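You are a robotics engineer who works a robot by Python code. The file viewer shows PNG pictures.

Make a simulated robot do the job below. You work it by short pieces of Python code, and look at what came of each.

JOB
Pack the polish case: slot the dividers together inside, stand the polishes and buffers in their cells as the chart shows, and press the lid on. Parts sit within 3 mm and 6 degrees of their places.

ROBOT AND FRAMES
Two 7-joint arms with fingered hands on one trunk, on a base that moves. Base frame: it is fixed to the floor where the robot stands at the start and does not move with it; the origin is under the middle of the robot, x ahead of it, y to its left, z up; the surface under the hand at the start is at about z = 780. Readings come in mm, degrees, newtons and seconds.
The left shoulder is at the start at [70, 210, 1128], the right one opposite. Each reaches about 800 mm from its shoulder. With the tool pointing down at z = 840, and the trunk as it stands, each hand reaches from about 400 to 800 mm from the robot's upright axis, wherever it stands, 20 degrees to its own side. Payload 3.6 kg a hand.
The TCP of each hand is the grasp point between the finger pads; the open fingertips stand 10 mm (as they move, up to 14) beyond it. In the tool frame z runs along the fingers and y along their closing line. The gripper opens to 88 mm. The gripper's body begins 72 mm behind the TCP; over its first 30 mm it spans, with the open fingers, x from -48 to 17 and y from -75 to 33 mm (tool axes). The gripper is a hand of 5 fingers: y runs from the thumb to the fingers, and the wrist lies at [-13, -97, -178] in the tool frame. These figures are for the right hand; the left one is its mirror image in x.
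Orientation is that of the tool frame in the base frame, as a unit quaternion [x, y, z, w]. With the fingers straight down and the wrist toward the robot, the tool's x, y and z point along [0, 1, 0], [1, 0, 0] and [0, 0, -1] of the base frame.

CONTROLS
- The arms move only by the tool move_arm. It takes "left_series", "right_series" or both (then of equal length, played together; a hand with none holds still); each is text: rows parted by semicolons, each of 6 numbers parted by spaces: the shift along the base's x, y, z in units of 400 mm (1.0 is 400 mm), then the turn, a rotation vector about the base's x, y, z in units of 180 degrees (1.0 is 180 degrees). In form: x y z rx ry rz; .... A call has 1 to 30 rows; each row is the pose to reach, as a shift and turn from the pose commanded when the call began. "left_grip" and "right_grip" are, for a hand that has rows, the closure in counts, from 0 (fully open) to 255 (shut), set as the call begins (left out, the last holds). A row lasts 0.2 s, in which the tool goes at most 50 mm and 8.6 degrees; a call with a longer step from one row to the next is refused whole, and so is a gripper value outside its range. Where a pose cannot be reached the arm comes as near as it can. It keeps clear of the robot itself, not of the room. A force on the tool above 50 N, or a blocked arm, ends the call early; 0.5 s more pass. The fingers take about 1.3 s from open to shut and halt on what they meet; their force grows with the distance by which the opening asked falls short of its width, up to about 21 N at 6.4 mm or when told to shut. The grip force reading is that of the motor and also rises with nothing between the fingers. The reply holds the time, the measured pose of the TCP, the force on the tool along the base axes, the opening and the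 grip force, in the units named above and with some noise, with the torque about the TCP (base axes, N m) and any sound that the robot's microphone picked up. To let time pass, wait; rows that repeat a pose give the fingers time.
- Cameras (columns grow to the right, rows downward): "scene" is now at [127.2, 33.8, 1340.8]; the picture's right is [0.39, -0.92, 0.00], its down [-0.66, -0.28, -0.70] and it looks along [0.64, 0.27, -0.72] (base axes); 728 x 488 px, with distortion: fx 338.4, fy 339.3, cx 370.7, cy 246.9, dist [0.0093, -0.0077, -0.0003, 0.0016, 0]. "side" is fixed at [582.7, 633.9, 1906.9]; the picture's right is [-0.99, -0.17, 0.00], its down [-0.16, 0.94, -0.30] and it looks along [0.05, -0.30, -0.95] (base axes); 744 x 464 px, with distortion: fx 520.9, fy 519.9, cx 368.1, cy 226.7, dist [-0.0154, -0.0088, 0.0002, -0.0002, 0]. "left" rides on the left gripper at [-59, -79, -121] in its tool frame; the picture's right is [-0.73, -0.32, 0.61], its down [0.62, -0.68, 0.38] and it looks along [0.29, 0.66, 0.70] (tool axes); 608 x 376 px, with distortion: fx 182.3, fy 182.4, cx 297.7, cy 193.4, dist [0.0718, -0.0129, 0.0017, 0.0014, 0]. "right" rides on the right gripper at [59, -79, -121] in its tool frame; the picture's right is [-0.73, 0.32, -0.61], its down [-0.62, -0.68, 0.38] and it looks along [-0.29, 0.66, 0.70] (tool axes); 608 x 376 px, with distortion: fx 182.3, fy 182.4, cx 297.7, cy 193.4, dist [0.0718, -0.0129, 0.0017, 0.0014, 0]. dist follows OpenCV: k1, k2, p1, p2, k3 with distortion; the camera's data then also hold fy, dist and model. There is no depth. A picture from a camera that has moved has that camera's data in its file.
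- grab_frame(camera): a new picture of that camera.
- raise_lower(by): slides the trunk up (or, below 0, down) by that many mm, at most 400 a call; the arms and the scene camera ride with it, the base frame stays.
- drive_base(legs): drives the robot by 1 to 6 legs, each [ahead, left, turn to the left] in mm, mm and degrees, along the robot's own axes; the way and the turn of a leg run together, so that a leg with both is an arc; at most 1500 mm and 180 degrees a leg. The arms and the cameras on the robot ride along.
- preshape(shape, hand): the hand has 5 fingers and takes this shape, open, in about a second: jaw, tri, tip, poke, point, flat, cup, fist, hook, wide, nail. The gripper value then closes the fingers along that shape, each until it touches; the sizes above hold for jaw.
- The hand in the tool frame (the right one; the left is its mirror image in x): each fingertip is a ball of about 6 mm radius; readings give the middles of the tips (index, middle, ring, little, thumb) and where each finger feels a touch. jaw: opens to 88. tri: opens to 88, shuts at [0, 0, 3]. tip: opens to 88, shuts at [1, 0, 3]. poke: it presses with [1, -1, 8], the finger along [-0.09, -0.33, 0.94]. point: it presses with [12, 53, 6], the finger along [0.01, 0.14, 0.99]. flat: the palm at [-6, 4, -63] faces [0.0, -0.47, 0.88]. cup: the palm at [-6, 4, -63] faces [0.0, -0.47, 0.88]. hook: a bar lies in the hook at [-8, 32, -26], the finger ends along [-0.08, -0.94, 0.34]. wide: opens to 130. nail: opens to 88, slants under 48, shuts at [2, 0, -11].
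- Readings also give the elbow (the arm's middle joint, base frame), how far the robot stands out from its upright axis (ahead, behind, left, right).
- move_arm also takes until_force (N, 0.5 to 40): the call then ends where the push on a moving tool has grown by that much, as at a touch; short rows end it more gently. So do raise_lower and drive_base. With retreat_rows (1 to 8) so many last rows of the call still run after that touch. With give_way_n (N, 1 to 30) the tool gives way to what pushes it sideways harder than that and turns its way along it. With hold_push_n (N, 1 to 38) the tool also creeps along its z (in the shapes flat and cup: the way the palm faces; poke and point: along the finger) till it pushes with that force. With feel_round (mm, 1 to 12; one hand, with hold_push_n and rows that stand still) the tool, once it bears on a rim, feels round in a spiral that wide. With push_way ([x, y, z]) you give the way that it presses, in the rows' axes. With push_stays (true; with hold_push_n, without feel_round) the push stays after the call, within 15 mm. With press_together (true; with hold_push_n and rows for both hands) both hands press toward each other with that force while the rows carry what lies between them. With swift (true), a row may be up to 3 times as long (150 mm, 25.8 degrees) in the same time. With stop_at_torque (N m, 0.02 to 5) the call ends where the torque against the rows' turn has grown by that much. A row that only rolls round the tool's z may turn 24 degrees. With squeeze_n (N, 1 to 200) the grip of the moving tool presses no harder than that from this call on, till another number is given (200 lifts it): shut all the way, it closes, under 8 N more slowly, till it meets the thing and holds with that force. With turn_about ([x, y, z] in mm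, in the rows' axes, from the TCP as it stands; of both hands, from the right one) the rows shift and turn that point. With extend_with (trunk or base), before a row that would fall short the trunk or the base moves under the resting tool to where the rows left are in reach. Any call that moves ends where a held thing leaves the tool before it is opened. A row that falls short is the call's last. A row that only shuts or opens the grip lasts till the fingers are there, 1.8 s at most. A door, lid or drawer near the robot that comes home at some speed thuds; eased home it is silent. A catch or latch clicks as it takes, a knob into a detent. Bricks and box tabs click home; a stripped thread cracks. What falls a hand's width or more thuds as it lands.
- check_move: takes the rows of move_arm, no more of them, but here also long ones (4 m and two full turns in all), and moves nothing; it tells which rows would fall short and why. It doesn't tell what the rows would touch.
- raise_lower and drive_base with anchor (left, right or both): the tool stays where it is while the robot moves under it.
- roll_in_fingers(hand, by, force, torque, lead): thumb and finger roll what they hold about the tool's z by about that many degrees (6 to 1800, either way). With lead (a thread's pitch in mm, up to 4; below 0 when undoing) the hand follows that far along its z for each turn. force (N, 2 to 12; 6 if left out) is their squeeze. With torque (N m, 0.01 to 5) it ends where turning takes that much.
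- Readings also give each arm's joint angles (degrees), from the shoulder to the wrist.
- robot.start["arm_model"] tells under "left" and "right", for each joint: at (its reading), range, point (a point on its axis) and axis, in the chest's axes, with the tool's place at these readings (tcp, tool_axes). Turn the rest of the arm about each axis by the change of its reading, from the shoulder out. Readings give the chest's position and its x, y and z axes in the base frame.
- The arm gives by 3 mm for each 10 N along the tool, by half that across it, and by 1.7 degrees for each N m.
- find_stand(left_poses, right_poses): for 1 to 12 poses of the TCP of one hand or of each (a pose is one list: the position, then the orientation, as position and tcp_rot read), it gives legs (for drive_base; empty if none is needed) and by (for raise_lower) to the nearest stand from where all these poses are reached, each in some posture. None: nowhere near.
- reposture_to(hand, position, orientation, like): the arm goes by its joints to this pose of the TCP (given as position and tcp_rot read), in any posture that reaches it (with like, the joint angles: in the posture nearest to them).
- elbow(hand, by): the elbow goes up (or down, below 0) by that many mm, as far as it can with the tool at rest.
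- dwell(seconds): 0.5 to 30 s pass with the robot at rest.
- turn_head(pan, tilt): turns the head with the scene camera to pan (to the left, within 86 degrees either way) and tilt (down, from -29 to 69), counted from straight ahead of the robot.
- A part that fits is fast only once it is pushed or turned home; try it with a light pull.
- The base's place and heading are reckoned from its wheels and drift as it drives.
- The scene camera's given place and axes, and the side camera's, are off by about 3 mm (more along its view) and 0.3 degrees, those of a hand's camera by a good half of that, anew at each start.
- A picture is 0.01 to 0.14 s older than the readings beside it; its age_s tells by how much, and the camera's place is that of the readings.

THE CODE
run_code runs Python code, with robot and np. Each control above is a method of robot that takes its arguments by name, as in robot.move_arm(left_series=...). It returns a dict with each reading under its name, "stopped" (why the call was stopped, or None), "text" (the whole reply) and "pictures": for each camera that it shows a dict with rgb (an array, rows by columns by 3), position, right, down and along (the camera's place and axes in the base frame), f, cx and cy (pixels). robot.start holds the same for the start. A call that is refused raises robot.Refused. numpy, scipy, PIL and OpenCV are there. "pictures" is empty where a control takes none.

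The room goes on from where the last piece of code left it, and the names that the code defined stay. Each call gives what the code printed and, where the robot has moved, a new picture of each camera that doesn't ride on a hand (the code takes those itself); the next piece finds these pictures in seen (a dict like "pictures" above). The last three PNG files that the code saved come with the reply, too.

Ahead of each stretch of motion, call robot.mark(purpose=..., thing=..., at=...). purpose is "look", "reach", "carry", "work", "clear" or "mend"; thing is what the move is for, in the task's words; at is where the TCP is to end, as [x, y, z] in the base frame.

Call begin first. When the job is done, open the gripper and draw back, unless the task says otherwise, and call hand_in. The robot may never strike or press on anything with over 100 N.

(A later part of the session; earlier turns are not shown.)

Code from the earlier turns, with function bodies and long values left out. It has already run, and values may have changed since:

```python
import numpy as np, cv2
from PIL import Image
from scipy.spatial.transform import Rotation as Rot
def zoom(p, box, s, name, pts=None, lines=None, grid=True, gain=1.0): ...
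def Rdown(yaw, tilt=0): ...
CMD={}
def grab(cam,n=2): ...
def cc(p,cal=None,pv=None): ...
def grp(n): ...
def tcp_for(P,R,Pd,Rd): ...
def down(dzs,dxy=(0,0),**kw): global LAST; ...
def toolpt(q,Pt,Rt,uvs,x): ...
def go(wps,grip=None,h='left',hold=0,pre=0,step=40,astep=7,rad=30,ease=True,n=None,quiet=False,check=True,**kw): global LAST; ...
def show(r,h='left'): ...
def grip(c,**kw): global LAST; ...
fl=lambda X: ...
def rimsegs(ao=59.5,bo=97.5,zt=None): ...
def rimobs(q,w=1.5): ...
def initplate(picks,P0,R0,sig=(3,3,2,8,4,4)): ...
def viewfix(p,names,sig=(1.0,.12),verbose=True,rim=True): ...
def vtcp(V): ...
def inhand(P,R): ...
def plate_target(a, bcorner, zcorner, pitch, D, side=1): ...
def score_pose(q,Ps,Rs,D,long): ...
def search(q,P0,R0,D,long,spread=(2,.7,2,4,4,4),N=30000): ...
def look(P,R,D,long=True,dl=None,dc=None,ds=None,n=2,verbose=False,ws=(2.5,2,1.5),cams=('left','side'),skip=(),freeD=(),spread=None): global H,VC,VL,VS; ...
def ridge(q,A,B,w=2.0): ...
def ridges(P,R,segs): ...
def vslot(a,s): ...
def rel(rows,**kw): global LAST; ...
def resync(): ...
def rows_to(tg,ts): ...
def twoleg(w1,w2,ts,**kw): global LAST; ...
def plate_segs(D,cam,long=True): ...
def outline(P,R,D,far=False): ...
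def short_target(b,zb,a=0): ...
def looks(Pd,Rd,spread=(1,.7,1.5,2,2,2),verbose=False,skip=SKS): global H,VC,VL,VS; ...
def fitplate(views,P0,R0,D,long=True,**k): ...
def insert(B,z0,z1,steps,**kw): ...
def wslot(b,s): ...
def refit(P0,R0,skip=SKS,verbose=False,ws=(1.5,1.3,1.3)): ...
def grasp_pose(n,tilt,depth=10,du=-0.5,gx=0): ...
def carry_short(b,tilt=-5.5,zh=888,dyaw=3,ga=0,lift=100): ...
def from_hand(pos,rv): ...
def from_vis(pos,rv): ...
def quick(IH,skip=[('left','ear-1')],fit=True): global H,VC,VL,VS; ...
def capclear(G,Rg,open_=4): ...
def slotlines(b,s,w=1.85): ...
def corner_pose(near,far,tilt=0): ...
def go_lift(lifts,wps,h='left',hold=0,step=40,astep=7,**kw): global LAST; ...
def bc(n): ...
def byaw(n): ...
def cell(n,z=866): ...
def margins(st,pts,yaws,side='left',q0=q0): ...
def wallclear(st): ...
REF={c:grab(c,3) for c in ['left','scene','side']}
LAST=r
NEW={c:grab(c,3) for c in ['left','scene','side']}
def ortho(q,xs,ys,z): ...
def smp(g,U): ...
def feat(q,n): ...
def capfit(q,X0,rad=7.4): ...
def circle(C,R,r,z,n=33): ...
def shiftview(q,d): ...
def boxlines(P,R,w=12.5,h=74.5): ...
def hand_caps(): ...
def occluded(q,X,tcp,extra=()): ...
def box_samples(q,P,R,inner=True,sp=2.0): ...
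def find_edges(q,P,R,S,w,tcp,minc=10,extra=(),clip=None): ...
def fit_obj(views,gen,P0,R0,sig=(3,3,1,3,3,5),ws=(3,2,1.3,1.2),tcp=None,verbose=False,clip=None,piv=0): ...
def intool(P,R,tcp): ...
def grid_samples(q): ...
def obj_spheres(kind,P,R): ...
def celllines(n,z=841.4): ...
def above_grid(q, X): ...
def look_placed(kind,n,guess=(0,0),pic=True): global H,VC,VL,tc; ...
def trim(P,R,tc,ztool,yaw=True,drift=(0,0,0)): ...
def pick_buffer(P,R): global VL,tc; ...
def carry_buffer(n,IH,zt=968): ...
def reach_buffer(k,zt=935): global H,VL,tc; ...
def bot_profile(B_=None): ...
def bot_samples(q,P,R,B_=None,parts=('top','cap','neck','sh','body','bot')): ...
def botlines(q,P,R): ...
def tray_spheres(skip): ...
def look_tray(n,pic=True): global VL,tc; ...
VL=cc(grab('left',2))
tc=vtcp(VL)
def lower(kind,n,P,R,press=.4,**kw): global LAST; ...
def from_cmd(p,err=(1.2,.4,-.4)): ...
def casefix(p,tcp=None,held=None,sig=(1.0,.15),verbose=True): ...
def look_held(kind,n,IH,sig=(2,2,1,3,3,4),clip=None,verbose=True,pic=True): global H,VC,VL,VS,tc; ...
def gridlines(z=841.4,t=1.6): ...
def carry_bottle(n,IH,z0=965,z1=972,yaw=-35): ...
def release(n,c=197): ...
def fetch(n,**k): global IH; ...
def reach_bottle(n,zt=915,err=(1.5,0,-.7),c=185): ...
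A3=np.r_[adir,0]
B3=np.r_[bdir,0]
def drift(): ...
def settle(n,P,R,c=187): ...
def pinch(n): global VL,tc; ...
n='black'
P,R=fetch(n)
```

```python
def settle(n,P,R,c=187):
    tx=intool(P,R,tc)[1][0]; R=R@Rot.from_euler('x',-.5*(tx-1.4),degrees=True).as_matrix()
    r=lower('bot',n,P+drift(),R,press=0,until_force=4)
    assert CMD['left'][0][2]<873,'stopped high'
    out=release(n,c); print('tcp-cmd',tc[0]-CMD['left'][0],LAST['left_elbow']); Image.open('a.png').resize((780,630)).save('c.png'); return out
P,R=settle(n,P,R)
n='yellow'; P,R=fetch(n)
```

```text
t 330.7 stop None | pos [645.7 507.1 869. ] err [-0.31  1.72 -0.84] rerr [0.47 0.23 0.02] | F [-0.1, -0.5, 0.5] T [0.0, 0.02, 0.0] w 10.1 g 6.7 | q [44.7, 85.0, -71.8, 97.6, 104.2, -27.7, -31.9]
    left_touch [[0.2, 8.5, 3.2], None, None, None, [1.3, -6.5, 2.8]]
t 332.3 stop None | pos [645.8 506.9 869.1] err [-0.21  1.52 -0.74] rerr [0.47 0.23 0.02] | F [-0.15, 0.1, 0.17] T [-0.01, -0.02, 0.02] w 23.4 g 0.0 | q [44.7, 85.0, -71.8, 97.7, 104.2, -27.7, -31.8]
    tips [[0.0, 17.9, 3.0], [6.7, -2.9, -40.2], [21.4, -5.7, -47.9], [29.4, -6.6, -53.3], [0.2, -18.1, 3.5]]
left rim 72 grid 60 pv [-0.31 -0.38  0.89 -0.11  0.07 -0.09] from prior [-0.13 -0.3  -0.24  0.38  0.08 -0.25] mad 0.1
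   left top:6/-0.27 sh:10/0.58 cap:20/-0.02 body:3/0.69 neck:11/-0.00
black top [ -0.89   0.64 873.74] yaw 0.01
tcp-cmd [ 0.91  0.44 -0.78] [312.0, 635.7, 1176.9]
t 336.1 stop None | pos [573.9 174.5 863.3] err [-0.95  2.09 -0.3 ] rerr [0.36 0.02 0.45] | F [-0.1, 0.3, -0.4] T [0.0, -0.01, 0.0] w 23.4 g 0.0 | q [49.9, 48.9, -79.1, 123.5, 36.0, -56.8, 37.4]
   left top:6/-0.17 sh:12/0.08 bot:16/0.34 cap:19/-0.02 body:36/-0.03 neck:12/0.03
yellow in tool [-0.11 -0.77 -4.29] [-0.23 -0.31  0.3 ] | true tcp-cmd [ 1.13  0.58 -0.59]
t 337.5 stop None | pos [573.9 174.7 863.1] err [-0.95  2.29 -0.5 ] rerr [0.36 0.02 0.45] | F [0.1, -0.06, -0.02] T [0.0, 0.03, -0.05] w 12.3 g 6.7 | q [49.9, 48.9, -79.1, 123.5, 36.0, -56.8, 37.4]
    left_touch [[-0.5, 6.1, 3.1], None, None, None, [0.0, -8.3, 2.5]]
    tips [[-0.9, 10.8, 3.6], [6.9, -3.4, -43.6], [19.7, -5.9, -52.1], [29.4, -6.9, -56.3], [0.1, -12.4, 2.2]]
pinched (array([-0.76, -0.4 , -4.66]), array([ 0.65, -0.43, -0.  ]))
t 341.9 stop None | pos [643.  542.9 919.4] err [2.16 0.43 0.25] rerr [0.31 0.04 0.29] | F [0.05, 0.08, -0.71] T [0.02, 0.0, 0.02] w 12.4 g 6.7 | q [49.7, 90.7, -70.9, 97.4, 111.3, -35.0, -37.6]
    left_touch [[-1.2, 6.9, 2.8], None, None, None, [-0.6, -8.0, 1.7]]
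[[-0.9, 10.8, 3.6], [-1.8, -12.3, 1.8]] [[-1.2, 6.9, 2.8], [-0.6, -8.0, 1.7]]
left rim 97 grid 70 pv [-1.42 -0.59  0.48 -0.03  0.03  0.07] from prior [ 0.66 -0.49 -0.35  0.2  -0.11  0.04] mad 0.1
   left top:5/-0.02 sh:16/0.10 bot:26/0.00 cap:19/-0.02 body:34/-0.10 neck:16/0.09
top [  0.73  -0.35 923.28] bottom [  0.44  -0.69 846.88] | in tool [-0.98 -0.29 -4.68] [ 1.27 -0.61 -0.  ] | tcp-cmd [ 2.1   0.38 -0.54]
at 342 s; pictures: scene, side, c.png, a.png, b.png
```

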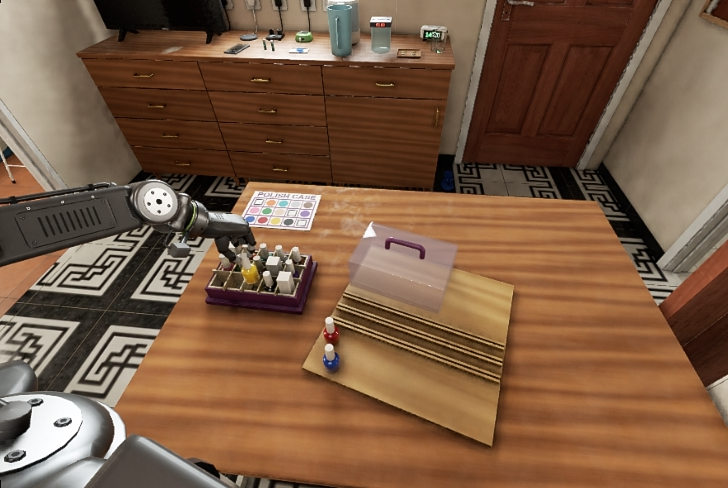

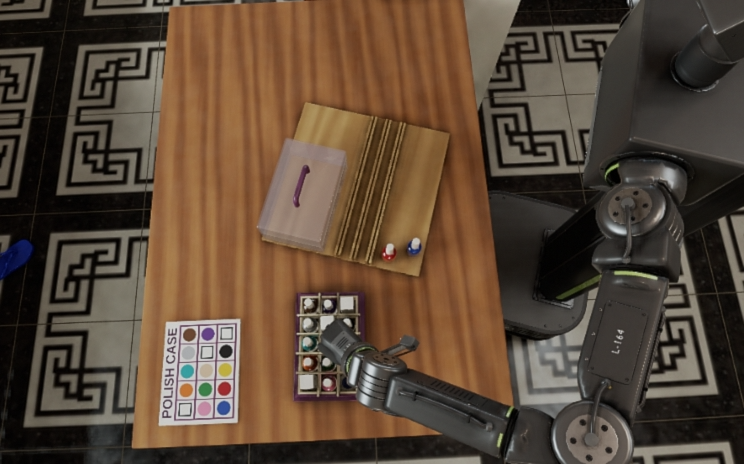

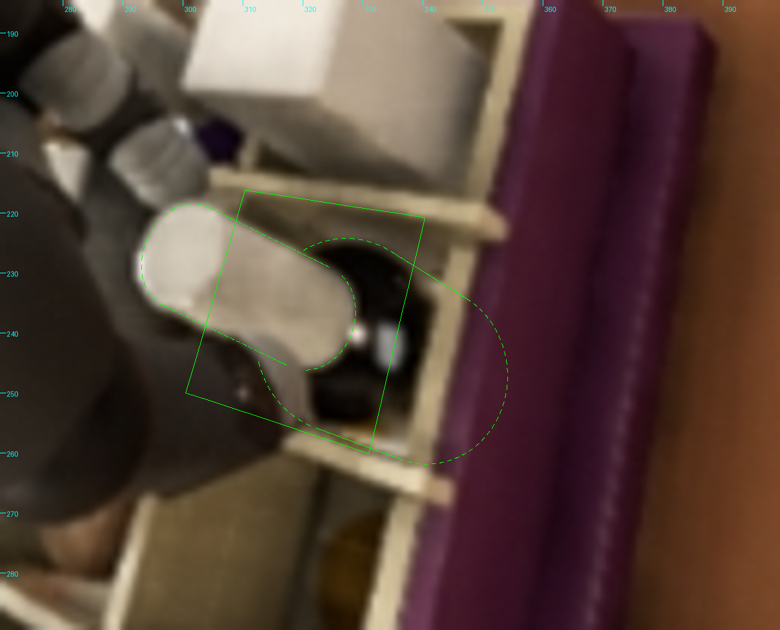

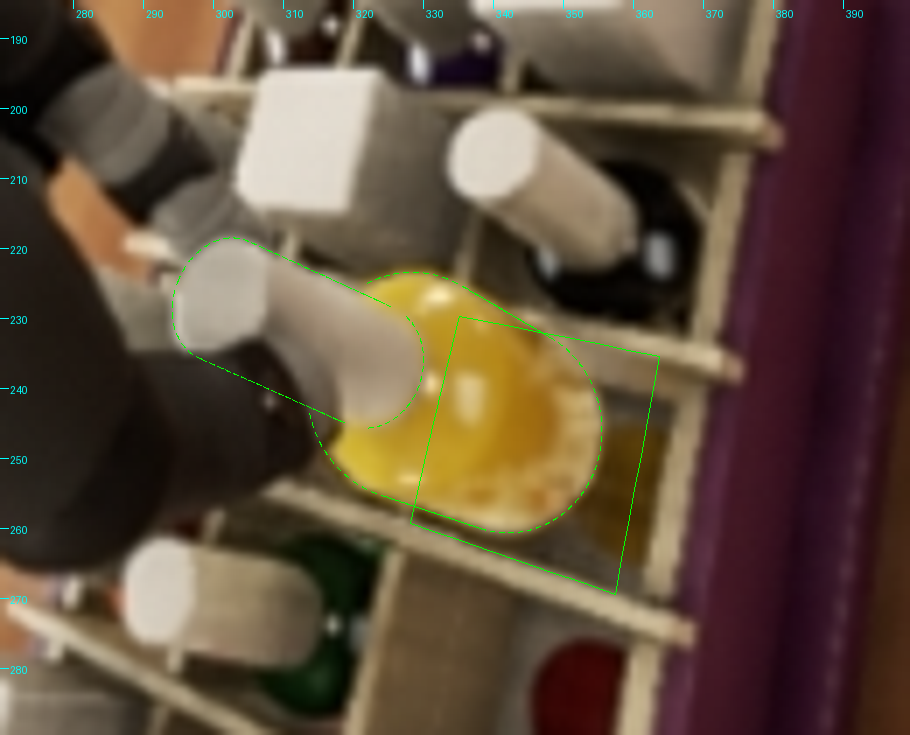

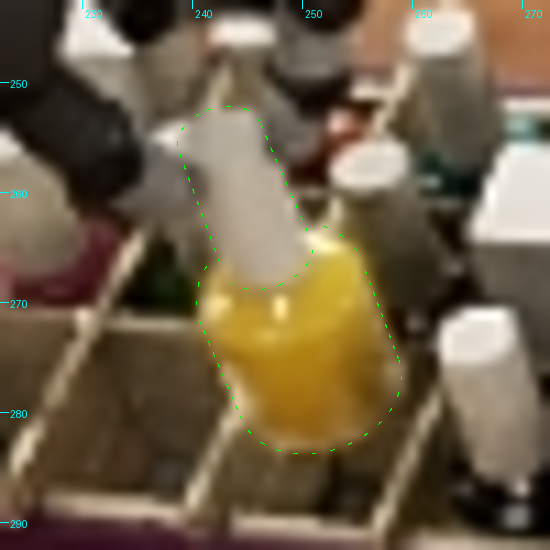

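```python
def drift(): return .6*(np.array([1.0,0,-.4])-(tc[0]-CMD['left'][0]))
P,R=settle(n,P,R)
n='red'; P,R=fetch(n,z0=960)
```

```text
t 344.6 stop None | pos [640.9 543.5 869.2] err [ 0.16  0.56 -0.33] rerr [0.06 0.27 0.29] | F [-0.7, 0.7, -0.1] T [0.01, 0.0, -0.03] w 12.4 g 6.7 | q [45.5, 86.8, -73.5, 93.1, 114.3, -29.0, -43.4]
    left_touch [[-1.4, 6.5, 2.6], None, None, None, [-0.8, -7.9, 2.4]]
t 346.2 stop None | pos [640.9 543.4 869.3] err [ 0.16  0.46 -0.23] rerr [0.06 0.27 0.29] | F [0.1, 0.0, -0.06] T [0.0, 0.01, 0.02] w 23.2 g 0.2 | q [45.5, 86.8, -73.5, 93.2, 114.3, -29.0, -43.4]
    tips [[-0.2, 17.7, 3.7], [7.7, -3.0, -41.3], [20.5, -6.7, -48.8], [31.1, -6.1, -54.0], [0.3, -18.1, 2.5]]
left rim 111 grid 51 pv [-1.15 -0.76  1.8  -0.08 -0.08 -0.1 ] from prior [-0.2  -0.81  0.2  -0.01 -0.06  0.02] mad 0.1
   left top:7/-0.28 sh:12/0.22 cap:20/-0.09 body:13/-0.02 neck:13/-0.00
yellow top [ -0.4   -0.64 873.8 ] yaw 0.01
tcp-cmd [ 1.12 -0.39 -0.1 ] [304.8, 640.8, 1183.8]
t 348.9 stop None | pos [585.7 338.4 862.7] err [-0.86  1.89 -0.9 ] rerr [0.36 0.02 0.09] | F [-0.2, -0.2, -0.4] T [0.01, 0.01, 0.01] w 23.3 g 0.2 | q [48.1, 76.1, -77.5, 121.6, 59.5, -35.0, 9.9]
   left top:5/-0.11 sh:10/0.30 bot:12/-0.06 cap:20/-0.01 body:16/0.75 neck:13/-0.02
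red in tool [ 0.5  -1.42 -3.91] [-0.2  -0.53 -0.  ] | true tcp-cmd [ 1.13 -0.31 -0.22]
t 350.3 stop None | pos [585.6 338.1 862.5] err [-0.96  1.59 -1.1 ] rerr [0.36 0.02 0.09] | F [-0.31, -0.1, 0.15] T [-0.01, 0.04, -0.01] w 10.7 g 3.0 | q [48.1, 76.1, -77.5, 121.7, 59.3, -35.0, 10.0]
    left_touch [[0.2, 7.0, 3.3], None, None, None, [1.3, -8.3, 2.7]]
    tips [[-1.4, 10.1, 2.5], [7.2, -3.1, -43.6], [20.6, -5.7, -50.1], [29.7, -7.6, -54.9], [-0.7, -12.5, 1.8]]
pinched (array([ 1.32, -1.71, -4.28]), array([-0.72, -0.41,  0.  ]))
t 353.6 stop None | pos [632.9 579.5 919.8] err [-0.53  1.81  0.24] rerr [ 0.16  0.09 -0.07] | F [0.39, 0.05, -0.45] T [0.01, 0.03, -0.01] w 11.4 g 2.7 | q [51.7, 92.8, -73.4, 92.5, 120.9, -37.8, -48.9]
    left_touch [[0.0, 6.6, 3.4], None, None, None, [0.9, -7.9, 3.2]]
[[-1.4, 10.1, 2.5], [-0.7, -12.5, 1.8]] [[0.0, 6.6, 3.4], [0.9, -7.9, 3.2]]
left rim 92 grid 59 pv [-1.93 -1.83 -0.72  0.11  0.06 -0.02] from prior [ 0.07  0.05 -0.16  0.29  0.02 -0.25] mad 0.1
   left top:1/0.19 sh:15/0.10 bot:27/-0.00 cap:14/0.09 body:34/-0.10 neck:15/0.01
top [  0.42   1.06 923.33] bottom [ -0.7   -1.09 846.97] | in tool [ 2.2  -1.45 -4.37] [ 0.57 -2.01 -0.02] | tcp-cmd [ 1.23  0.62 -0.58]
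at 354 s; pictures: scene, side, c.png, a.png, b.png
```

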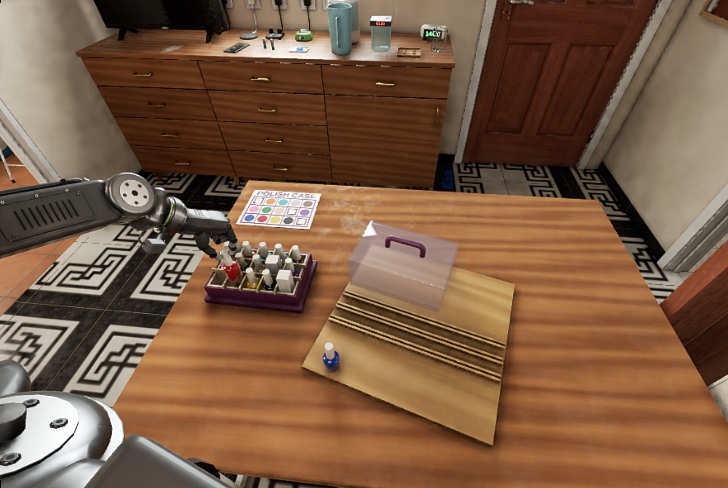

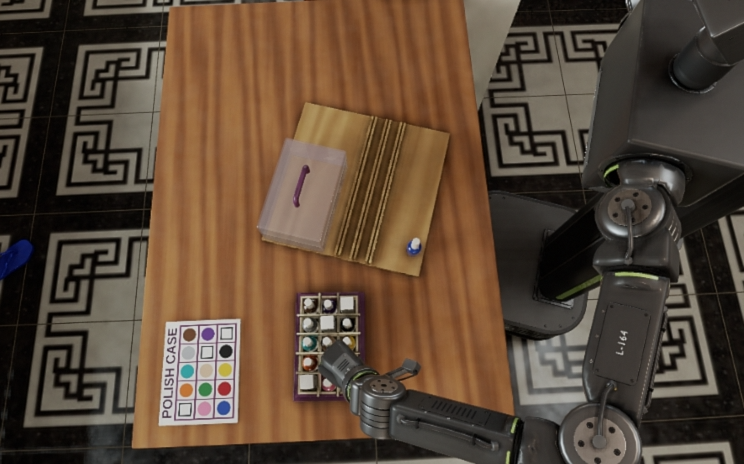

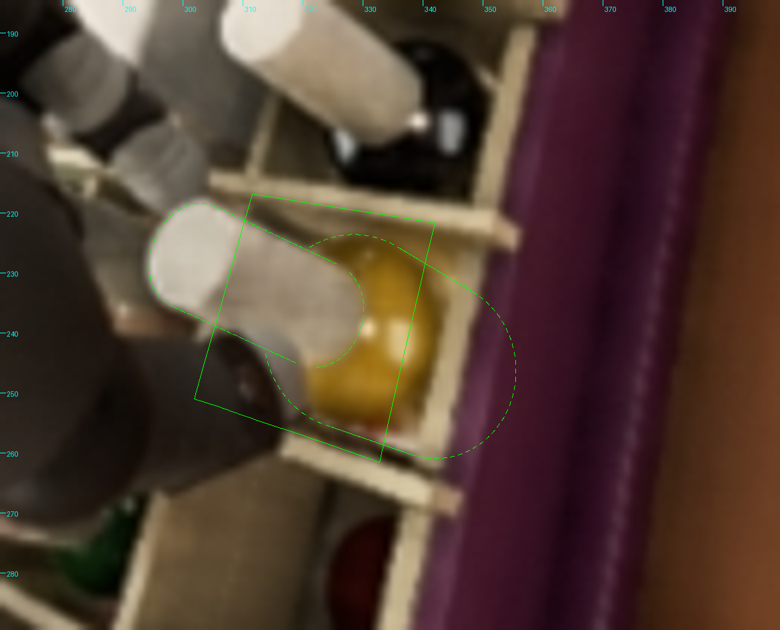

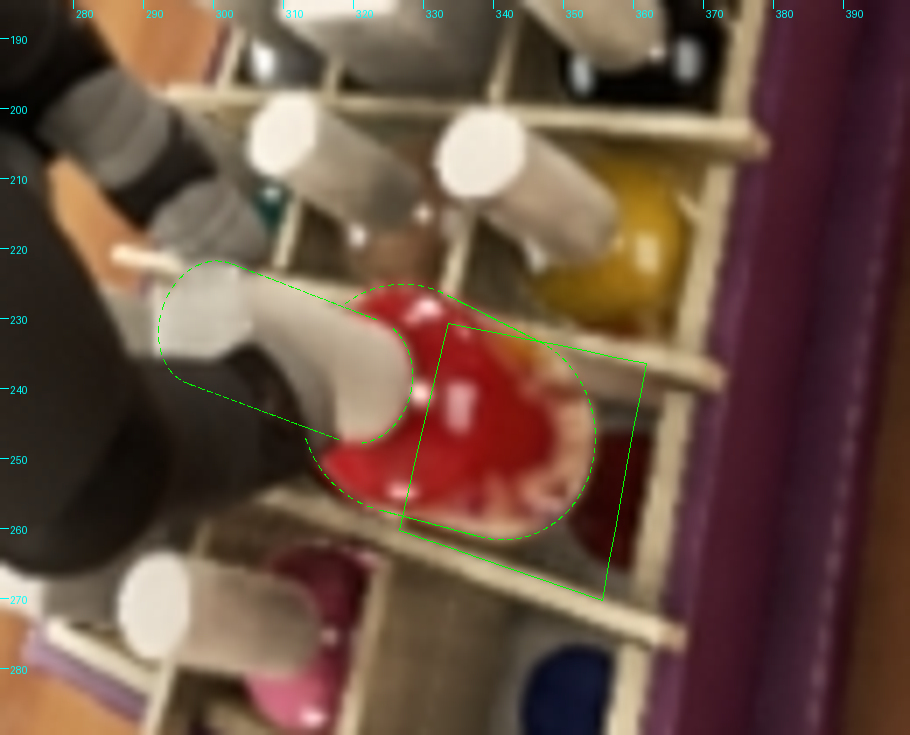

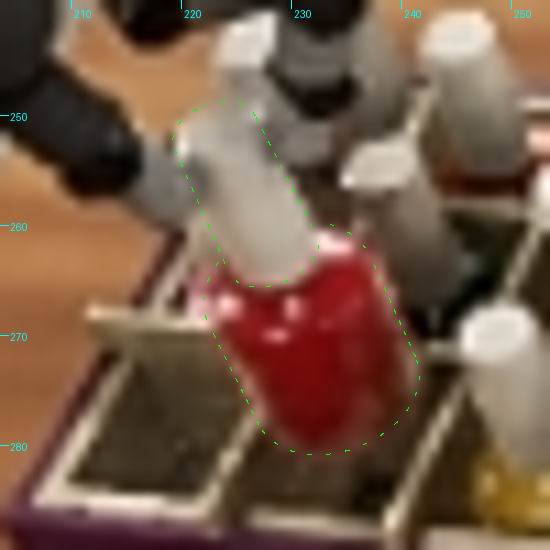

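```python
P,R=settle(n,P,R)
reach_bottle.__defaults__=(915,(1.0,-.4,-.6),187)
n='blue'; P,R=fetch(n,z0=950,z1=970)
```

```text
t 356.2 stop None | pos [633.8 578.  870.6] err [0.39 0.96 0.83] rerr [ 0.22 -0.04  0.11] | F [0.7, -0.4, -0.7] T [0.01, -0.02, -0.01] w 11.4 g 3.1 | q [47.6, 89.2, -76.5, 90.0, 122.6, -29.9, -53.8]
    left_touch [[-0.4, 5.8, 3.1], None, None, None, [0.9, -7.9, 2.7]]
t 357.8 stop None | pos [633.5 578.  868.1] err [ 0.09  0.96 -1.67] rerr [0.32 0.02 0.05] | F [0.02, -0.17, 0.06] T [0.01, 0.02, 0.01] w 23.4 g 0.0 | q [47.6, 89.2, -76.5, 90.0, 122.6, -29.9, -53.8]
    tips [[0.5, 18.2, 3.2], [7.9, -3.1, -42.1], [21.2, -4.2, -47.1], [31.0, -6.8, -52.0], [0.4, -18.1, 1.9]]
left rim 94 grid 37 pv [-0.21 -1.29  0.21 -0.04  0.24  0.09] from prior [ 0.21 -0.67 -0.18  0.2  -0.05 -0.08] mad 0.1
   left top:5/-0.23 sh:10/0.57 cap:20/-0.03 body:8/0.30 neck:12/-0.02
red top [  0.22  -1.35 873.76] yaw 0.01
tcp-cmd [ 1.52 -0.   -0.47] [297.1, 640.6, 1186.0]
t 361.1 stop None | pos [534.5 317.4 862.7] err [-0.56  1.83 -0.7 ] rerr [0.22 0.06 0.27] | F [-0.9, -0.5, 0.1] T [0.01, -0.02, 0.01] w 23.9 g 0.0 | q [40.0, 78.6, -71.8, 128.8, 63.8, -35.4, -2.3]
   left top:6/-0.52 sh:13/0.61 bot:28/0.12 cap:20/-0.08 body:27/0.22 neck:16/-0.09
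blue in tool [-0.53 -0.74 -3.53] [-0.15 -0.32  0.11] | true tcp-cmd [1.34 0.11 0.37]
t 362.5 stop None | pos [534.5 317.6 862.6] err [-0.56  2.03 -0.8 ] rerr [0.22 0.06 0.27] | F [0.13, 0.2, 0.34] T [-0.01, -0.02, -0.02] w 11.5 g 7.0 | q [40.0, 78.7, -71.8, 128.8, 63.8, -35.4, -2.3]
    left_touch [[-1.0, 7.4, 2.5], None, None, None, [-1.1, -8.2, 1.9]]
    tips [[-1.0, 10.8, 3.2], [6.8, -3.0, -43.8], [21.4, -6.3, -50.2], [29.9, -6.4, -55.5], [-0.3, -12.2, 2.0]]
pinched (array([-2.18, -0.9 , -4.12]), array([ 0.2 , -0.09, -0.  ]))
t 366.6 stop None | pos [627.5 620.9 918.3] err [-0.5   3.05 -1.41] rerr [0.46 0.25 0.29] | F [0.08, -0.22, -0.56] T [0.01, -0.01, 0.02] w 10.2 g 6.7 | q [48.2, 93.6, -70.4, 85.8, 128.6, -41.5, -58.4]
    left_touch [[-1.3, 7.9, 3.2], None, None, None, [-1.2, -8.5, 2.2]]
[[0.5, 10.0, 2.8], [-0.3, -12.2, 2.0]] [[-1.3, 7.9, 3.2], [-1.2, -8.5, 2.2]]
left rim 73 grid 55 pv [-0.73 -0.11  0.96 -0.2   0.11 -0.08] from prior [ 0.1   0.2  -0.53  0.3   0.09 -0.06] mad 0.1
   left top:5/-0.17 sh:12/0.10 bot:27/-0.00 cap:18/0.21 body:35/0.10 neck:13/-0.01
top [ -0.3    0.35 922.65] bottom [ -0.11   1.42 846.26] | in tool [-2.24 -0.64 -4.02] [1.54 0.42 0.01] | tcp-cmd [ 1.12  1.12 -1.06]
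at 367 s; pictures: scene, side, c.png, a.png, b.png
```

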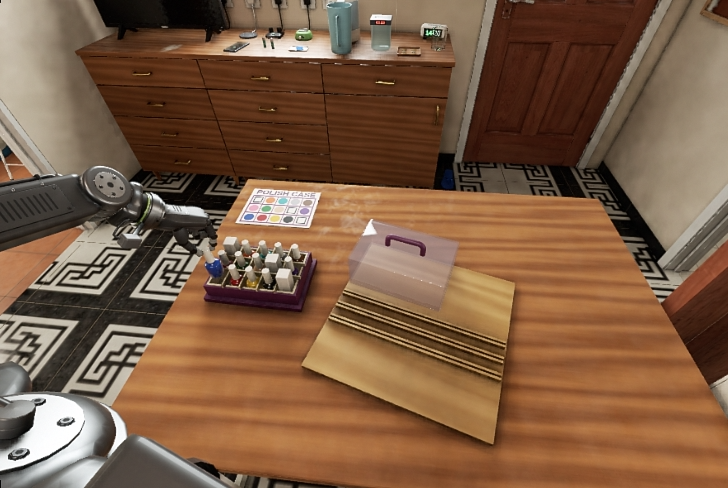

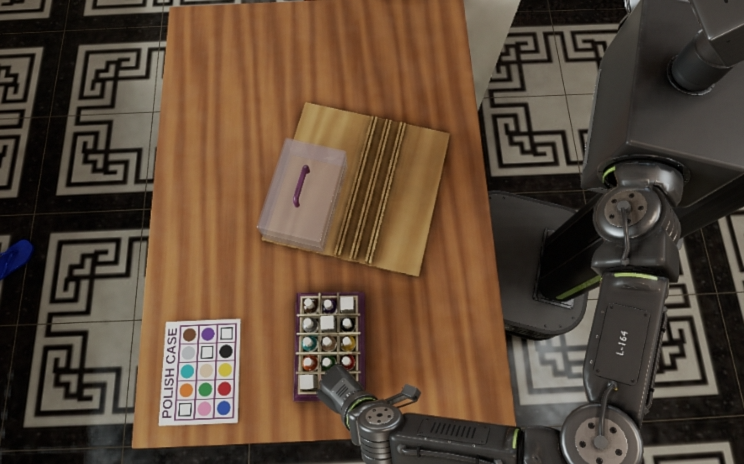

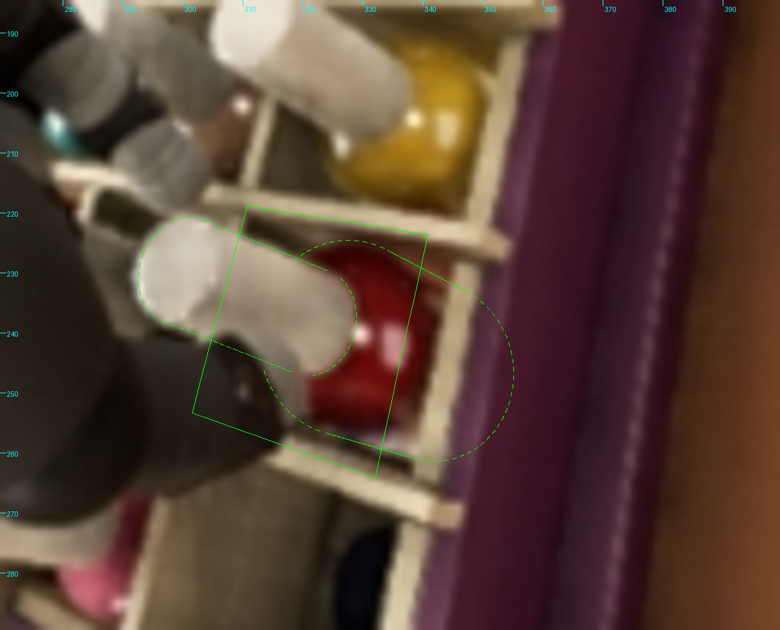

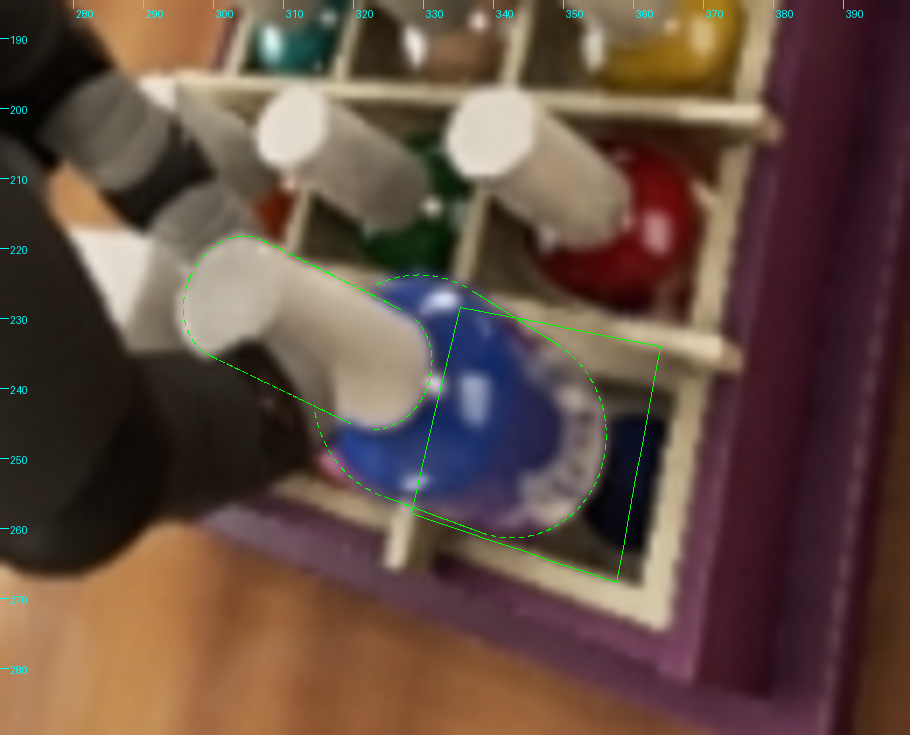

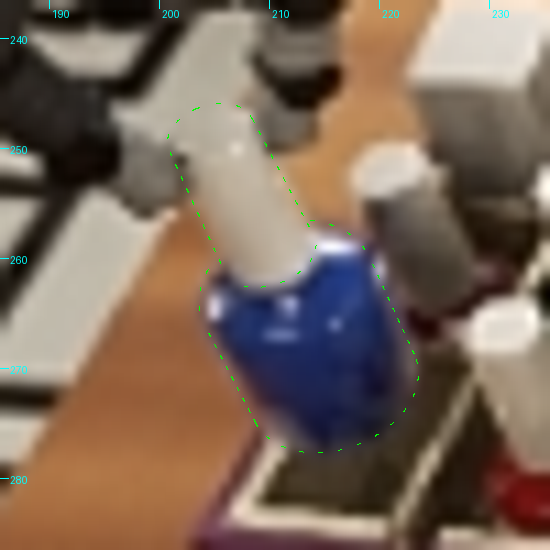

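```python
P,R=settle(n,P,R)
S=grab('side',3); SC=grab('scene',3)
zoom(cc(S),(245,125,365,260),8,'a.png')
zoom(cc(SC),(335,210,470,320),8,'b.png')
```

```text
t 369.2 stop None | pos [629.4 620.  869.9] err [ 0.97  1.81 -0.49] rerr [ 0.22 -0.08  0.28] | F [0.4, -1.2, 0.4] T [0.03, 0.01, -0.02] w 10.2 g 6.8 | q [44.8, 89.2, -73.7, 80.5, 136.3, -37.2, -67.6]
    left_touch [[-0.5, 7.1, 3.0], None, None, None, [-0.9, -8.5, 1.6]]
t 371.0 stop None | pos [629.3 620.  870.2] err [ 0.87  1.81 -0.19] rerr [ 0.22 -0.08  0.28] | F [-0.19, -0.02, -0.18] T [-0.01, 0.0, -0.02] w 22.1 g 0.0 | q [44.8, 89.2, -73.7, 80.6, 136.2, -37.2, -67.6]
    tips [[0.4, 18.7, 4.2], [7.8, -4.0, -39.9], [20.7, -6.7, -47.3], [31.4, -6.9, -52.4], [-0.7, -19.1, 2.0]]
left rim 71 grid 47 pv [-0.83 -0.45  1.46 -0.05  0.32 -0.07] from prior [ 0.04 -0.07  0.17  0.06 -0.07 -0.  ] mad 0.1
   left top:7/-0.30 sh:9/0.40 cap:20/-0.05 body:5/0.50 neck:12/-0.00
blue top [  0.34   0.82 873.76] yaw 0.01
tcp-cmd [ 1.38  0.46 -0.12] [297.7, 643.9, 1184.3]
at 371 s; pictures: scene, side, c.png, a.png, b.png
```

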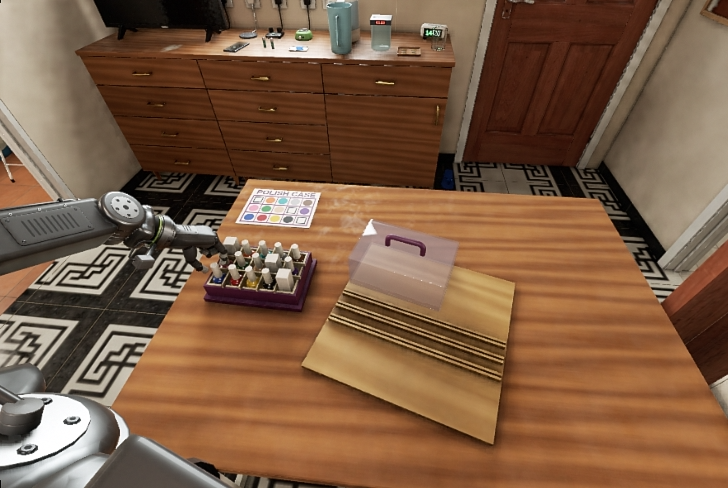

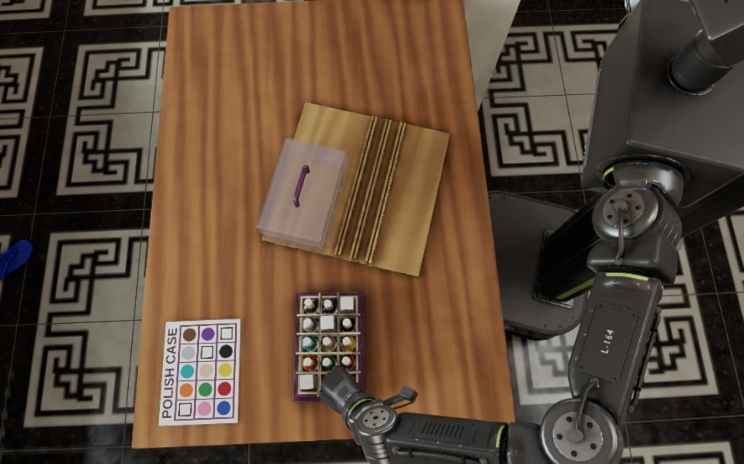

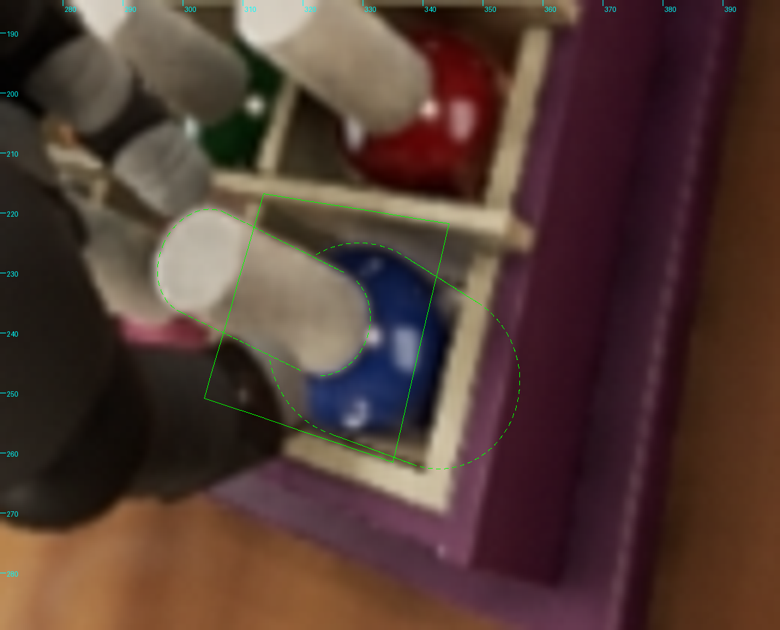

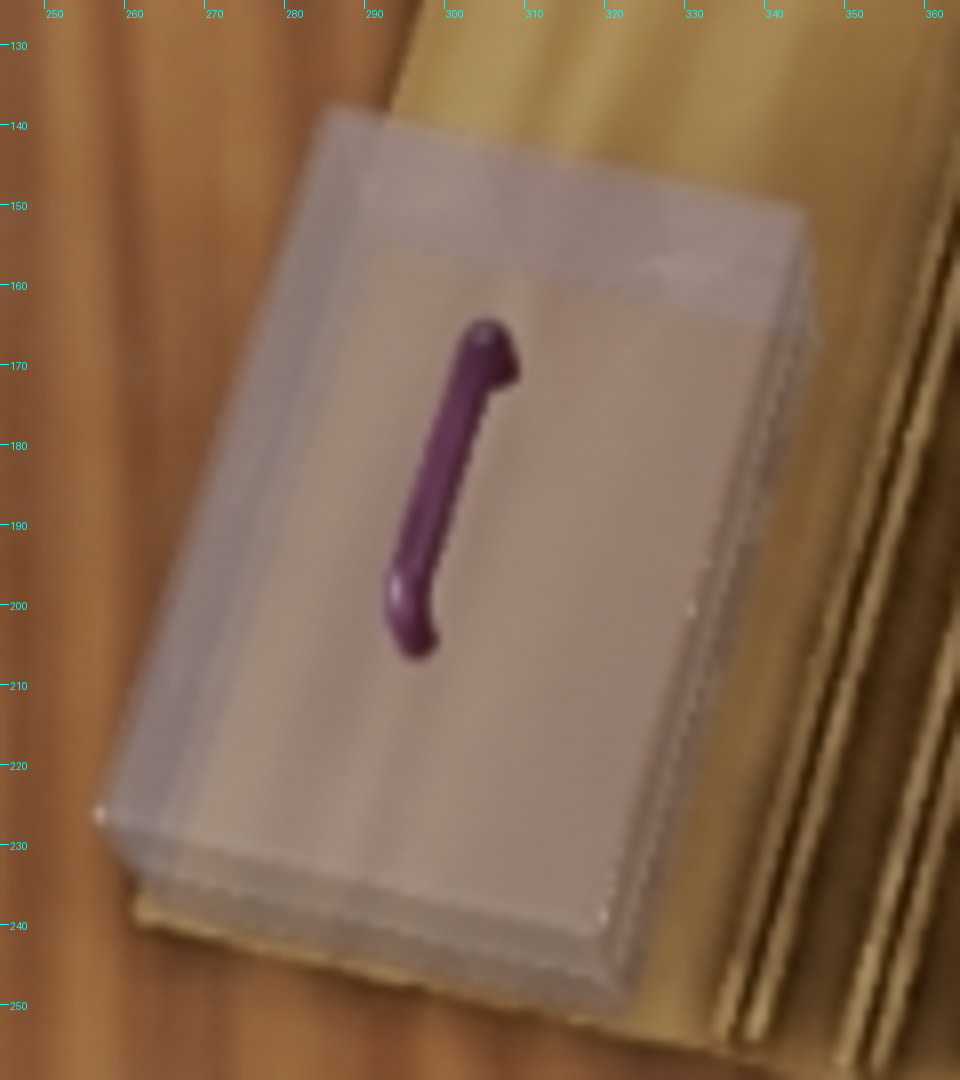

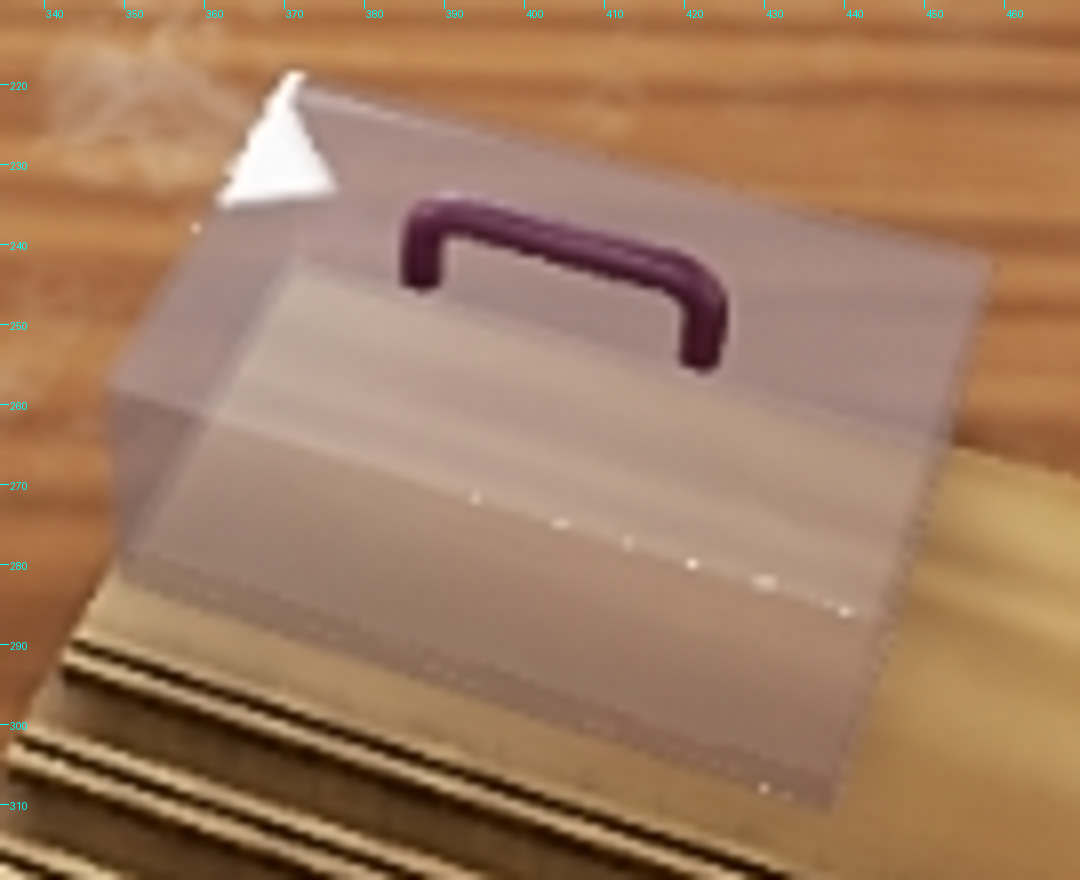

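```python
LID=dict(x=790.8,y=243.3,yaw=-3.9,A=67.5,B=105.5,zt=877.,H=86.)
def lidpose(L=None):
    L=L or LID; return np.array([L['x'],L['y'],L['zt']]),Rdown(L['yaw'])
def lidlines(P,R,L=None,handle=True):
    L=L or LID; a,b,h=L['A'],L['B'],L['H']
    c=np.array([[-b,-a],[b,-a],[b,a],[-b,a],[-b,-a]])
    top=P+np.c_[c,np.zeros(5)]@R.T; bot=P+np.c_[c,np.full(5,h)]@R.T
    out=[top,bot]+[[top[i],bot[i]] for i in range(4)]
    if handle: out.append(P+np.array([[-40,0,0],[-40,0,-HZ+8],[-32,0,-HZ],[32,0,-HZ],[40,0,-HZ+8],[40,0,0]])@R.T)
    return out
HZ=24
Pl,Rl=lidpose()
q=cc(NEW['left']); zoom(q,(270,90,450,270),6,'a.png',lines=lidlines(Pl,Rl),gain=1.1); zoom(q,(330,170,440,270),10,'b.png',gain=1.1)
q=cc(REF['left']); zoom(q,(300,0,500,195),5.5,'c.png',gain=1.1)
```

```text
at 371 s; pictures: a.png, b.png, c.png
```

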